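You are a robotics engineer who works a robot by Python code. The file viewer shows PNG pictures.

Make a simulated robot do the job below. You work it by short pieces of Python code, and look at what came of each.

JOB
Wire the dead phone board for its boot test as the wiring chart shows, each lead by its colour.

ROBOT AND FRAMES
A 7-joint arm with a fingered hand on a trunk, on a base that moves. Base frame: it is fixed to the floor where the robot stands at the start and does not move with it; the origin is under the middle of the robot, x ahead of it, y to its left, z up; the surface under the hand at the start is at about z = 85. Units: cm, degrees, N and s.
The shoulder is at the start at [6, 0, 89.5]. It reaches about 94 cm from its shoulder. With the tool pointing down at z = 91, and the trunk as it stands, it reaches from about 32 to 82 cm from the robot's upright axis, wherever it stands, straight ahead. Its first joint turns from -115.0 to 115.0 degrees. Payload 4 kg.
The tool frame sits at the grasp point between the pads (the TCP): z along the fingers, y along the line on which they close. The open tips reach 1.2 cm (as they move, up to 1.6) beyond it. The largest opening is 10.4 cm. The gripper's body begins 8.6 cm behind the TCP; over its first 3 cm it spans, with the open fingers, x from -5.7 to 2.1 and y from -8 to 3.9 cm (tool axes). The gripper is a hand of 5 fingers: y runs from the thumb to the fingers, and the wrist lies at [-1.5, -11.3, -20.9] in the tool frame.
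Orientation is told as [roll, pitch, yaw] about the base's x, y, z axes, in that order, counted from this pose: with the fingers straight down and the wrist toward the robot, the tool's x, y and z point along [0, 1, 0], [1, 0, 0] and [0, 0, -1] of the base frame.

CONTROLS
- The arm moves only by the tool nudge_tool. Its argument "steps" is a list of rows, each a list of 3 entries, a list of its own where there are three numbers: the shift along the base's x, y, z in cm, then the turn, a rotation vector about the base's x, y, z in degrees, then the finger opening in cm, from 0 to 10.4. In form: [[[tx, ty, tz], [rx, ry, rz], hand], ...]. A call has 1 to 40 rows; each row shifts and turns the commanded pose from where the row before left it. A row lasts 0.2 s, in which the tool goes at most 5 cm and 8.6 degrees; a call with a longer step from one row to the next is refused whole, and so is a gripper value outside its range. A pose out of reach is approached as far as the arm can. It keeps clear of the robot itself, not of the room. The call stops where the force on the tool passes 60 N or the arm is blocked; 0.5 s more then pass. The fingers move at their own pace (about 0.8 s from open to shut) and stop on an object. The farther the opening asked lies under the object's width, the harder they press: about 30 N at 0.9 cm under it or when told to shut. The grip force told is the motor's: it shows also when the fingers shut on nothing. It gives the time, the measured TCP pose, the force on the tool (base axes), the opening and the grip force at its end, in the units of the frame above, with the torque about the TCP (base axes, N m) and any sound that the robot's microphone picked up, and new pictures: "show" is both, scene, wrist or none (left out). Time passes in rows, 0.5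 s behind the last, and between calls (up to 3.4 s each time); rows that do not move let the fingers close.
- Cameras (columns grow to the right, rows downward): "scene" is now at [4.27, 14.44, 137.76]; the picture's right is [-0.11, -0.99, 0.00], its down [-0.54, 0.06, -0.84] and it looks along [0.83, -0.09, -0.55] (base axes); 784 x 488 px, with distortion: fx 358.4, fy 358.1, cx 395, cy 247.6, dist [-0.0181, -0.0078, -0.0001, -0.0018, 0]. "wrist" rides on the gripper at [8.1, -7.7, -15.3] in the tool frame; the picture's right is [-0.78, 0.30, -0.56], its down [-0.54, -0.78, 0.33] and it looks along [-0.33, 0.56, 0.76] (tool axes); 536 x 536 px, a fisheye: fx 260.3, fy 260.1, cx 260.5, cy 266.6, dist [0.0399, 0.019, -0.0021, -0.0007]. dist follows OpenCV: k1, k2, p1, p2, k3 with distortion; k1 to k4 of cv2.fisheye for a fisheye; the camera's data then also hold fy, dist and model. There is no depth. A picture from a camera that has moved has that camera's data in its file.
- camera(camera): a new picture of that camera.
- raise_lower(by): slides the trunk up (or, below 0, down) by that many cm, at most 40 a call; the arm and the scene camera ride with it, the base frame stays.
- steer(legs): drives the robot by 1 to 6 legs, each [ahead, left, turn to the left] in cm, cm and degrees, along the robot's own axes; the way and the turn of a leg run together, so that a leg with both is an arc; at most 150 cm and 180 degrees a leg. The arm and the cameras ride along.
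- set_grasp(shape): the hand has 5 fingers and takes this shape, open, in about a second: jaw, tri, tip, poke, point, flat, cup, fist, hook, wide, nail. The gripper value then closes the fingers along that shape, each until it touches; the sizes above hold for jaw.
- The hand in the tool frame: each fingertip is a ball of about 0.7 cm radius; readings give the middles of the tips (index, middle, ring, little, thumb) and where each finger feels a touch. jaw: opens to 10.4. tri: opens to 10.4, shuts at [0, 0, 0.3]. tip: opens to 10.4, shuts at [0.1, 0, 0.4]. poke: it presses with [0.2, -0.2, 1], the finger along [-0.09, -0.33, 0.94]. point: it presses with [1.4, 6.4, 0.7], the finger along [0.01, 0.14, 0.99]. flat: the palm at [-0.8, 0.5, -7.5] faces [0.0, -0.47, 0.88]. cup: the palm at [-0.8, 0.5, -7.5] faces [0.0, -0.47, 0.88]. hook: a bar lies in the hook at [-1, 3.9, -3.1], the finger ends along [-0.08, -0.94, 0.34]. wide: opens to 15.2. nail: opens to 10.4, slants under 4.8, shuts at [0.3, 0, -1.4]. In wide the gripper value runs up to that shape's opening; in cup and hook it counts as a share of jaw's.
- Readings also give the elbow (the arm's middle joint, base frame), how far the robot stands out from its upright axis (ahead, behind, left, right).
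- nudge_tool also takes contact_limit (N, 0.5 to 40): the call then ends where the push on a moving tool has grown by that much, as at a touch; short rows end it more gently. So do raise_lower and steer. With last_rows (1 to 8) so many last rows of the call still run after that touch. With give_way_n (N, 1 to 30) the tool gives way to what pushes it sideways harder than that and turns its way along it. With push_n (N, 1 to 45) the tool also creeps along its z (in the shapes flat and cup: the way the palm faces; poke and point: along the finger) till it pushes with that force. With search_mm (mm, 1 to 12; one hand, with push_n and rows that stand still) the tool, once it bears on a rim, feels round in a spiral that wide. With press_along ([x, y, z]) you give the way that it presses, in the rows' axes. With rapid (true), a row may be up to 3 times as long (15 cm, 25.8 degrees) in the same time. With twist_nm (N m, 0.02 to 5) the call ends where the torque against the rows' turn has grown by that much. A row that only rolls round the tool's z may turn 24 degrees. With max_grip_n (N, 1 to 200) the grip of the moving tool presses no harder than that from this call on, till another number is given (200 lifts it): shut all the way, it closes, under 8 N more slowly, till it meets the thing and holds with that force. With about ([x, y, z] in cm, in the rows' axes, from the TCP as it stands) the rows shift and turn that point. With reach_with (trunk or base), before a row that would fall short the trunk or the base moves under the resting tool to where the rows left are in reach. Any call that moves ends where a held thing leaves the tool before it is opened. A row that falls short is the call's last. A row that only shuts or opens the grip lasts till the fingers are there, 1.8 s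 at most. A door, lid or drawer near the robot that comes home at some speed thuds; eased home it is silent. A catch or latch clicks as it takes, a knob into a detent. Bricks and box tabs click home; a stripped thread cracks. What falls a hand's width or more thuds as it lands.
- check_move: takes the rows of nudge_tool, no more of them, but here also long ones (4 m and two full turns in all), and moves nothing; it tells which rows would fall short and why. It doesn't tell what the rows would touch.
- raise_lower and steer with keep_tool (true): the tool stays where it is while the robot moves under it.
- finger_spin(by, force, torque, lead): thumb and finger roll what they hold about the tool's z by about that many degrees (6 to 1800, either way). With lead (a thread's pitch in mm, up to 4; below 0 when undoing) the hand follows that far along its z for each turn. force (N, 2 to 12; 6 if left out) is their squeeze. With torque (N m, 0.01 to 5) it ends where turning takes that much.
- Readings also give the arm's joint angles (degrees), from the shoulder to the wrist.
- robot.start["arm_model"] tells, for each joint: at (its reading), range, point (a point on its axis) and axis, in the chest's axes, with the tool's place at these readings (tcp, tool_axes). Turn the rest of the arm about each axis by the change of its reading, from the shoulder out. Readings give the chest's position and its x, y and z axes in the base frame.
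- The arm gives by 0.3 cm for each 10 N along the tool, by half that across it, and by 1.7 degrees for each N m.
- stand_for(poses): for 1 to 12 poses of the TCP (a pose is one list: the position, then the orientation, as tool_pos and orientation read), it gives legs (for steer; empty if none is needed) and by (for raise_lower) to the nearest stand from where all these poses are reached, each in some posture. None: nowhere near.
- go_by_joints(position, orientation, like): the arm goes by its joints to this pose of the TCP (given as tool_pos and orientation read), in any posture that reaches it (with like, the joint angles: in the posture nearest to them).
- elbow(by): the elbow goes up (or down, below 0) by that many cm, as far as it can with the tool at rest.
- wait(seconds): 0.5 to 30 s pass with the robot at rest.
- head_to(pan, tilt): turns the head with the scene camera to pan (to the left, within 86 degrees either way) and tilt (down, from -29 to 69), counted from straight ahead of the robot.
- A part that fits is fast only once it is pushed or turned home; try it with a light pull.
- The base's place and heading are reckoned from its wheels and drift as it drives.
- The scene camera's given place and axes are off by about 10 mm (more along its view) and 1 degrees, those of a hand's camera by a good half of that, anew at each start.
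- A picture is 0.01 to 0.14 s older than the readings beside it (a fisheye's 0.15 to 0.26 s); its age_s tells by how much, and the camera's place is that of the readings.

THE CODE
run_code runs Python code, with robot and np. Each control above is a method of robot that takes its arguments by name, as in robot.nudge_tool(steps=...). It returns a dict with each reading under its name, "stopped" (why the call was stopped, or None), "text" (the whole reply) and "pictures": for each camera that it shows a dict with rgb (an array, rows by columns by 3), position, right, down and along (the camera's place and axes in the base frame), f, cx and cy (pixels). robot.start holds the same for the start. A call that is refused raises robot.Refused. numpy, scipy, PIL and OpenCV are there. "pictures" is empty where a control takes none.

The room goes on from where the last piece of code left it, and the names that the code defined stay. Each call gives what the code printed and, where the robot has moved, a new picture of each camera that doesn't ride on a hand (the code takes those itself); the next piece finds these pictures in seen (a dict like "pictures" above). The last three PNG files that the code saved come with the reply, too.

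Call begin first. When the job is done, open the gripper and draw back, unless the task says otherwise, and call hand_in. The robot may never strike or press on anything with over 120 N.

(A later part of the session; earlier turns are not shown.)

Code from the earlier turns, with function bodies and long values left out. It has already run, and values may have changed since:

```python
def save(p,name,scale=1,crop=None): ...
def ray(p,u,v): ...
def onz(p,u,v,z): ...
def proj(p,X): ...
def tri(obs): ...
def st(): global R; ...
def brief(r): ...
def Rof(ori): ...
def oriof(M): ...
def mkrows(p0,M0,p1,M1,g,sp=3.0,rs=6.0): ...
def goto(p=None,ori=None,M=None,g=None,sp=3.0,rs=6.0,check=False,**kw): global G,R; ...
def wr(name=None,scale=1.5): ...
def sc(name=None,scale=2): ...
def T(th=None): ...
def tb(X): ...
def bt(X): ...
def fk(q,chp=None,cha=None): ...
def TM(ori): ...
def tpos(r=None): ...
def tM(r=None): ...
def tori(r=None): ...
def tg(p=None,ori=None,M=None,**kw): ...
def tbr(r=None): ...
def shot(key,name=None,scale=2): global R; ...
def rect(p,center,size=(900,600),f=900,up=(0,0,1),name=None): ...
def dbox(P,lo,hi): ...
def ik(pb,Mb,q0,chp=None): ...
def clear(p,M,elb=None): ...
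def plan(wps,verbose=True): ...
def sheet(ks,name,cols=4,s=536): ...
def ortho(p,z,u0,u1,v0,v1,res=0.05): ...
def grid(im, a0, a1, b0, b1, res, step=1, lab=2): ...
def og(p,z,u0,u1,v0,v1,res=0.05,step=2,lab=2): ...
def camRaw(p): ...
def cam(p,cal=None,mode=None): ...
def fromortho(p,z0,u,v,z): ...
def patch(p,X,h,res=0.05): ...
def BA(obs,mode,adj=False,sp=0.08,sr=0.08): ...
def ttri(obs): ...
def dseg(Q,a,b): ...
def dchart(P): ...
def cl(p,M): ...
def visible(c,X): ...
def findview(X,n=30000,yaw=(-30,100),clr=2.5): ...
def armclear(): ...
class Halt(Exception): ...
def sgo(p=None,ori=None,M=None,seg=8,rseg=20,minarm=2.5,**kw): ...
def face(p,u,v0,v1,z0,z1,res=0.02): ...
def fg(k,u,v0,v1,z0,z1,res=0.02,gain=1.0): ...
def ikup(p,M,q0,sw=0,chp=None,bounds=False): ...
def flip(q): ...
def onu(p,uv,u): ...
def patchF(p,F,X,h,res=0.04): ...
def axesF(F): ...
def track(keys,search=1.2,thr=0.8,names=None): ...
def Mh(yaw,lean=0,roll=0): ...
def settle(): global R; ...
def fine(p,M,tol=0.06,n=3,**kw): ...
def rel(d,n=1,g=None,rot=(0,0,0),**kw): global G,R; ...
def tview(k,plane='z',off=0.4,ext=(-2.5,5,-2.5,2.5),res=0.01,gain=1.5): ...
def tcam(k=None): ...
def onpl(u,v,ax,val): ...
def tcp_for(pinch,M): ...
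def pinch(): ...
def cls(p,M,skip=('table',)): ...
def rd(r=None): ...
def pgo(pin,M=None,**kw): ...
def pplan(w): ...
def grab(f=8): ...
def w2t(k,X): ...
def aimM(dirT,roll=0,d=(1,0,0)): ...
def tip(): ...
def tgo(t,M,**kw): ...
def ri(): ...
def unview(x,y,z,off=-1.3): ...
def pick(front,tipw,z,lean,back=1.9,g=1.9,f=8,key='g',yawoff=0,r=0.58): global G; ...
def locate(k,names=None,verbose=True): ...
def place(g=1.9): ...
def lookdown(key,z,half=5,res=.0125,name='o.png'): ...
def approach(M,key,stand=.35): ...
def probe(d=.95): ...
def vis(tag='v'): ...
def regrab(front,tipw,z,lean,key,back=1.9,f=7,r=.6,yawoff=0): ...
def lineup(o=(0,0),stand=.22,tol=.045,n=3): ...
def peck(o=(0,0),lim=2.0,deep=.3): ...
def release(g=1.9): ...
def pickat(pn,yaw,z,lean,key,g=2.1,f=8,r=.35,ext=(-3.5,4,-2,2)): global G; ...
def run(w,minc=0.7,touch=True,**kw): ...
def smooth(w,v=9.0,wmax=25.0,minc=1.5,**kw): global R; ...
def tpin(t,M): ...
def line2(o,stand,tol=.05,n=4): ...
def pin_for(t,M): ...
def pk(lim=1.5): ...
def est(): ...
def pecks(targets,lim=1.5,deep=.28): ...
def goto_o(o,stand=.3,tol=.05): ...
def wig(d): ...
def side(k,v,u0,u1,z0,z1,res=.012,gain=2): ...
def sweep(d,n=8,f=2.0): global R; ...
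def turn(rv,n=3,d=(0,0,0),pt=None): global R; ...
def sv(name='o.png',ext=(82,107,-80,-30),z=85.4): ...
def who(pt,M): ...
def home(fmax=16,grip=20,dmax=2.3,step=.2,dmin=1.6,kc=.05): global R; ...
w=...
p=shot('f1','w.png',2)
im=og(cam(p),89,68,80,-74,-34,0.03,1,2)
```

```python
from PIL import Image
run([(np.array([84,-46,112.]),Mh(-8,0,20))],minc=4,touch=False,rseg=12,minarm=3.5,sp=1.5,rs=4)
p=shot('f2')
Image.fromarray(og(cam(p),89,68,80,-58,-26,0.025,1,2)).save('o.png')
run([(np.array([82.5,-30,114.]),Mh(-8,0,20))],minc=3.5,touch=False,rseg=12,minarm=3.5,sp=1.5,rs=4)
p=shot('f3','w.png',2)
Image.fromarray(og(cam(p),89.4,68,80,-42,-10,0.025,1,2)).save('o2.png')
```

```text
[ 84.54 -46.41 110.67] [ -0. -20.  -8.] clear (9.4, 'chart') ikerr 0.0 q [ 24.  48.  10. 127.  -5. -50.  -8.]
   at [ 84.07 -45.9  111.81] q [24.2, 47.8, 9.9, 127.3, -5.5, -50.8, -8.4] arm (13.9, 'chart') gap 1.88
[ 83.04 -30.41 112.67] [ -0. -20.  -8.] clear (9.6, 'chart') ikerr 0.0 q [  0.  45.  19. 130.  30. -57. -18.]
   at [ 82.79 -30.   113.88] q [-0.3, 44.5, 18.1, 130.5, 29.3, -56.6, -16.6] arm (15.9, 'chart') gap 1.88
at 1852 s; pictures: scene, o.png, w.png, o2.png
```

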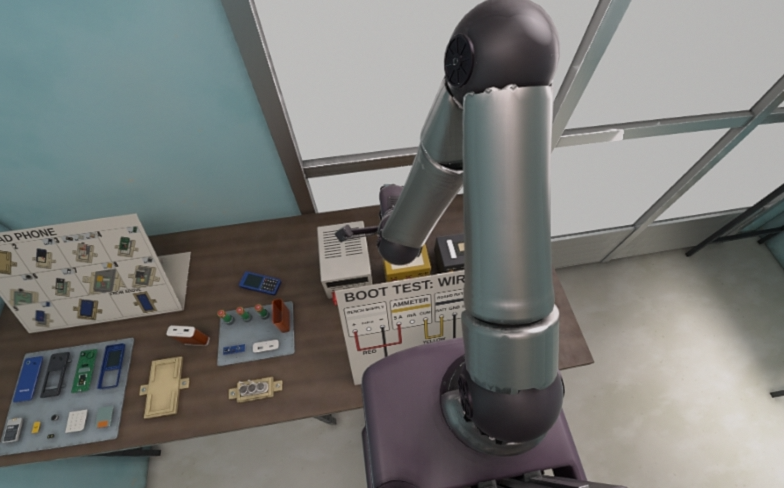

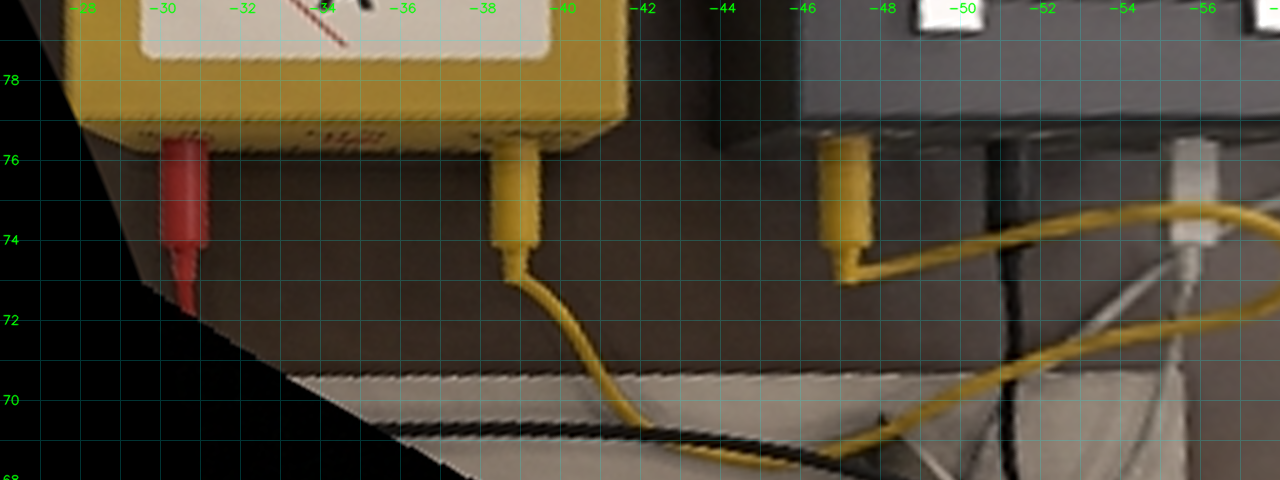

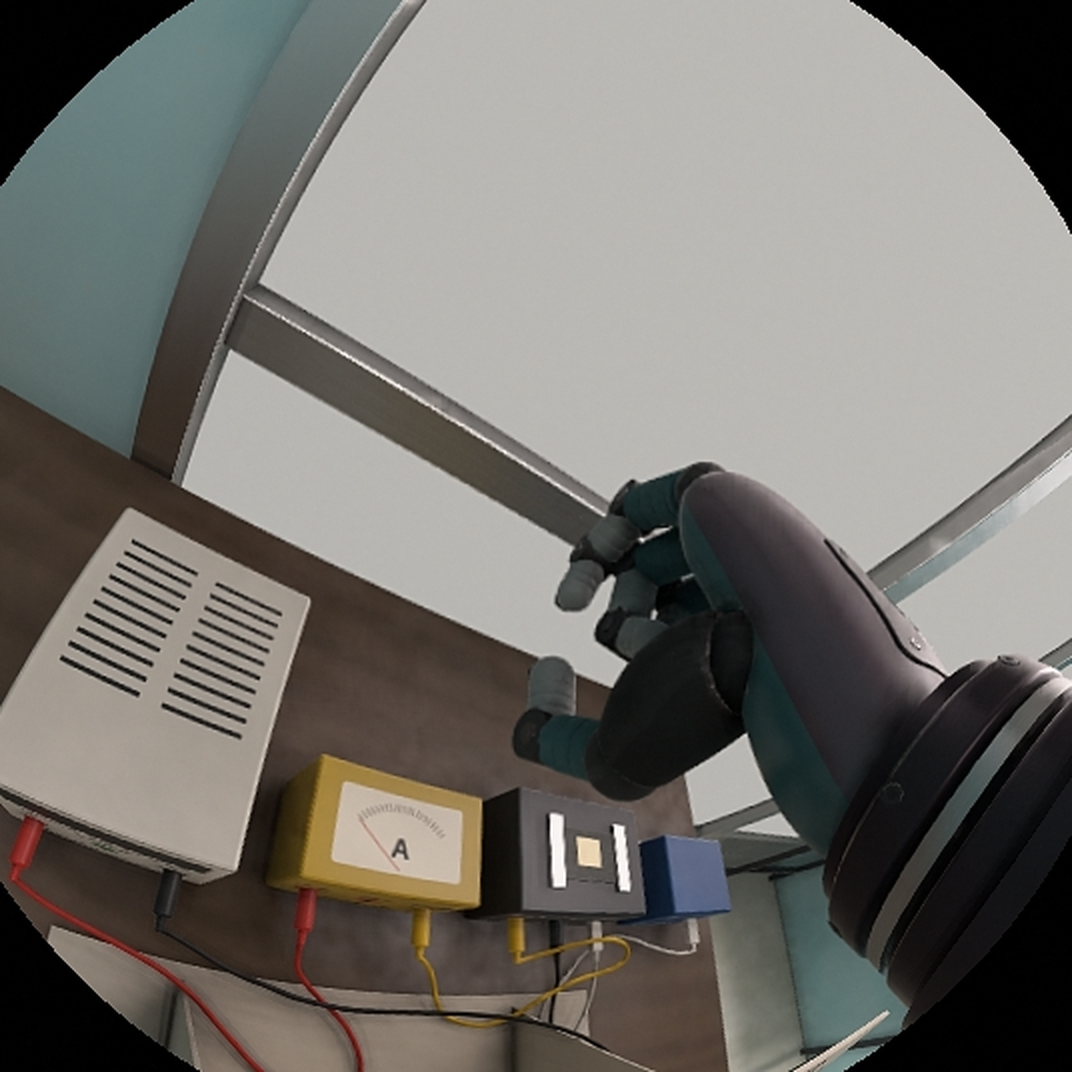

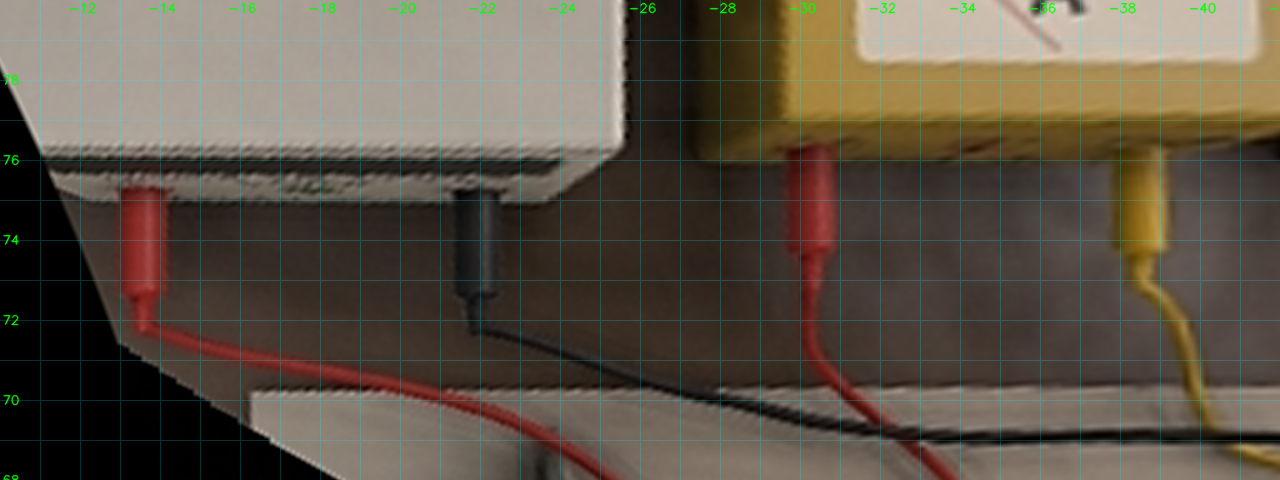

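```python
w=[(np.array([83,-38,122.]),Mh(-8,0,20)),(np.array([83,-45,128.]),Mh(-8,-10,20)),(np.array([80,-48,134.]),Mh(-8,-20,20))]
res=pplan(w)
w2=[(np.array([83,-38,122.]),Mh(-8,0,20)),(np.array([83,-45,128.]),Mh(-8,5,20)),(np.array([80,-48,134.]),Mh(-8,10,20))]
res=pplan(w2)
```

```text
[ 83.54 -38.41 120.67] [ -0. -20.  -8.] clear (12.5, 'chart') ikerr 0.0 q [ 13.  26.  16. 135.  18. -38. -15.]
[ 83.59 -45.16 126.64] [ 10. -20.  -8.] clear (17.1, 'chart') ikerr 0.0 q [ 48.  18.  31. 131. -31. -24.  21.]
[ 80.62 -47.9  132.65] [ 20. -20.  -8.] clear (21.5, 'chart') ikerr 0.0 q [ 64.   9.  32. 129. -82. -34.  72.]
[ 83.54 -38.41 120.67] [ -0. -20.  -8.] clear (12.5, 'chart') ikerr 0.0 q [ 13.  26.  16. 135.  18. -38. -15.]
[ 83.51 -45.53 126.7 ] [ -5. -20.  -8.] clear (17.1, 'chart') ikerr 0.0 q [ 21.  13.  12. 133.  10. -23. -16.]
[ 80.48 -48.65 132.75] [-10. -20.  -8.] clear (21.5, 'win') ikerr 0.0 q [ 23.  -1.  10. 134.  13. -11. -22.]
at 1852 s; pictures: none, as the robot has not moved
```

```python
run([(np.array([82,-38,122.]),Mh(-8,0,20)),(np.array([79,-42,126.]),Mh(-8,0,22))],minc=5,touch=False,rseg=12,minarm=3.5,sp=1.5,rs=4)
rel([0,0,0],5,g=10.0)
R=robot.raise_lower(by=3)
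R=robot.wait(seconds=5)
p=shot('f4','w.png',2)
print(R['text']); print(pinch(),armclear())
Image.fromarray(og(cam(p),89,66,82,-76,-10,0.05,2,2)).save('o.png')
```

```text
[ 82.54 -38.41 120.67] [ -0. -20.  -8.] clear (12.2, 'chart') ikerr 0.0 q [ 13.  25.  16. 136.  17. -39. -14.]
[ 79.58 -42.42 124.69] [ -0. -22.  -8.] clear (15.3, 'chart') ikerr 0.0 q [ 23.  13.  16. 142.   2. -34.  -5.]
   at [ 81.68 -38.17 122.01] q [14.1, 24.4, 15.7, 136.8, 15.5, -38.9, -13.3] arm (24.0, 'chart') gap 1.88
   at [ 79.06 -42.13 125.82] q [23.8, 13.9, 15.7, 141.4, 1.7, -33.4, -5.3] arm (27.8, 'chart') gap 1.88
time_s: 1868.3
tool_pos: [88.17, -18.72, 127.55]
orientation: [-0.1, -21.6, 8.1]
wrist_force: [0.5, 0.0, 0.1]
mean force: [-0.17, -0.08, -0.17]
torque: [-0.02, 0.01, -0.02]
finger_gap: 9.14
gripper_force: 0.1
shape: nail
fingertips: [[-0.09, 5.57, 0.35], [-0.94, -0.36, -4.67], [-2.44, -0.71, -5.51], [-3.6, -0.79, -6.24], [0.02, -5.74, 0.17]]
joint angles: [25.7, 13.6, 17.8, 141.4, 2.5, -33.0, -6.2]
elbow: [55.26, -26.98, 174.21]
trunk travel left (down, up): [-98.4, 0.6]
robot x, y, heading: [41.65, -27.5, 15.3]
stands out: [53.5, 27.6, 27.6, 27.6]
chest position: [41.87, -27.06, 140.07]
chest axes: [[0.964, 0.2659, -0.0008], [-0.2659, 0.964, -0.0004], [0.0007, 0.0006, 1.0]]
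head pan, tilt: [-10.0, 59.9]
[ 78.95 -42.02 128.86] (30.7, 'chart')
at 1868 s; pictures: scene, w.png, o.png
```

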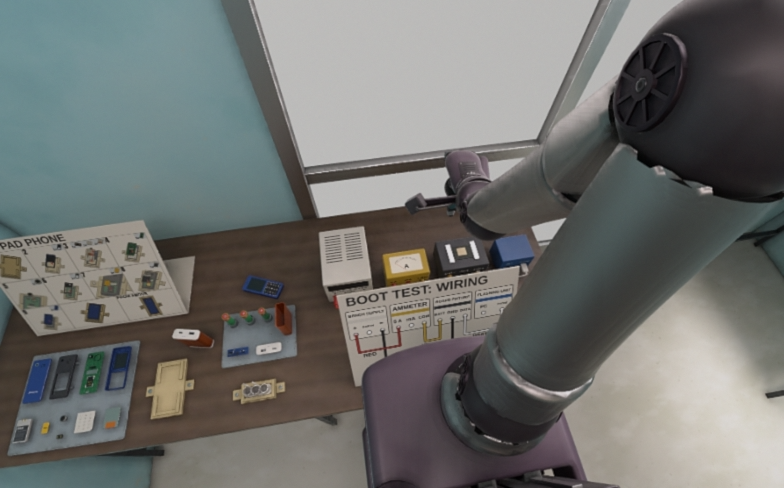

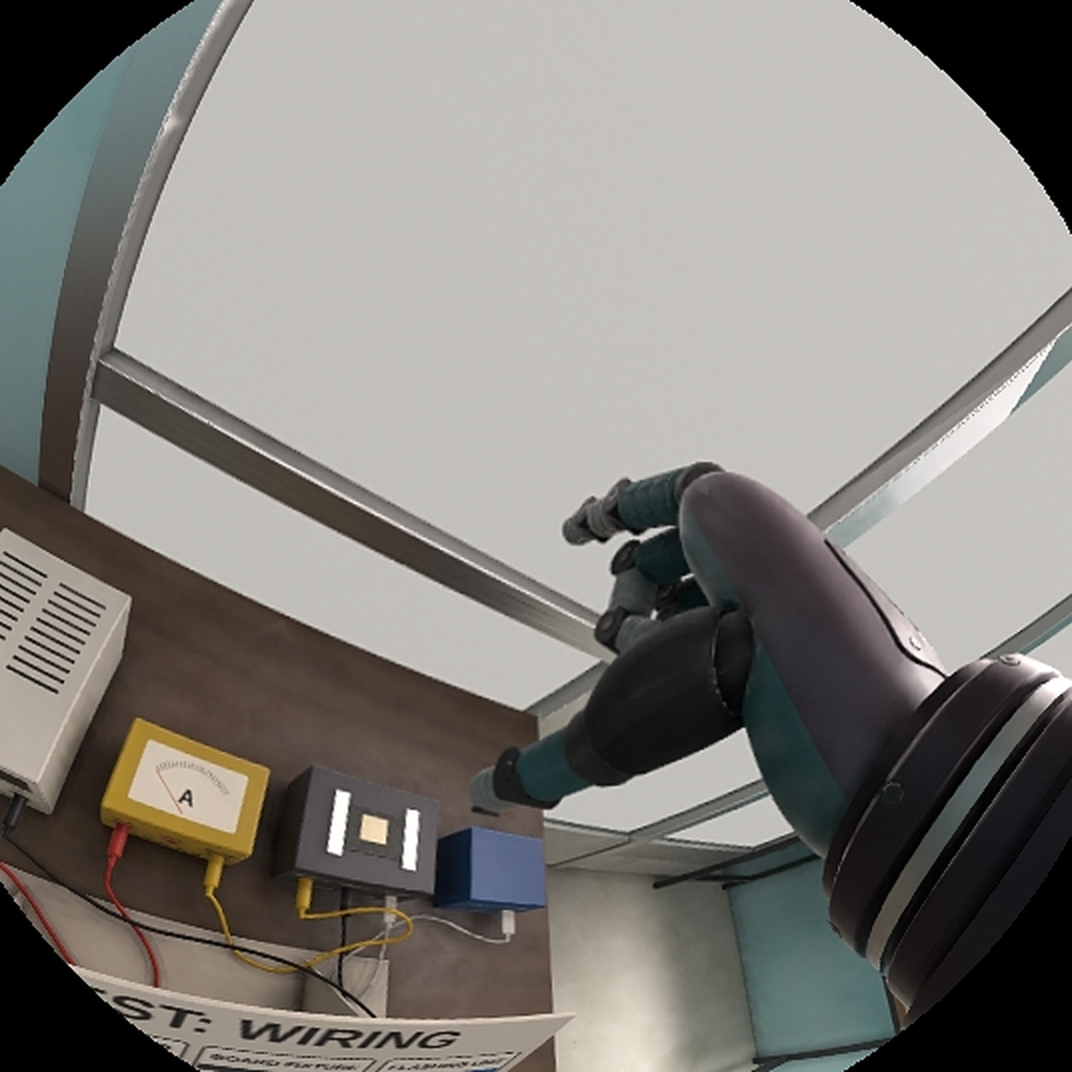

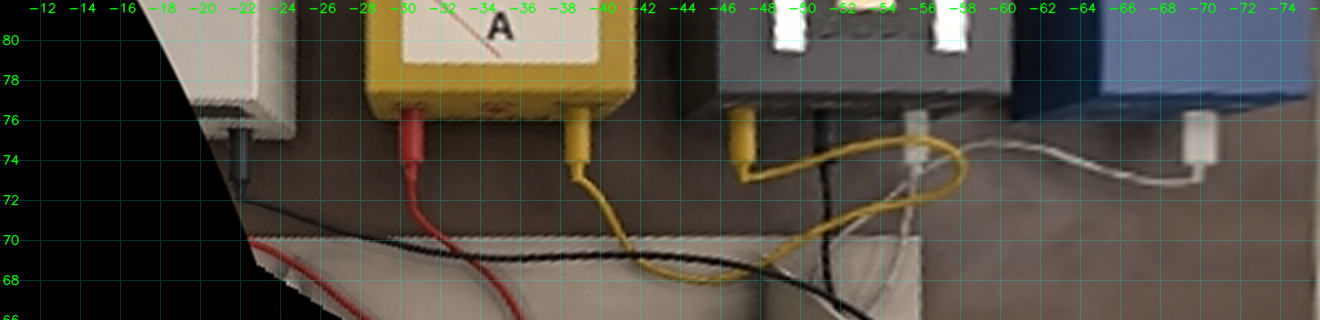

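Request:
hand_in()

```text
Handed in.
```

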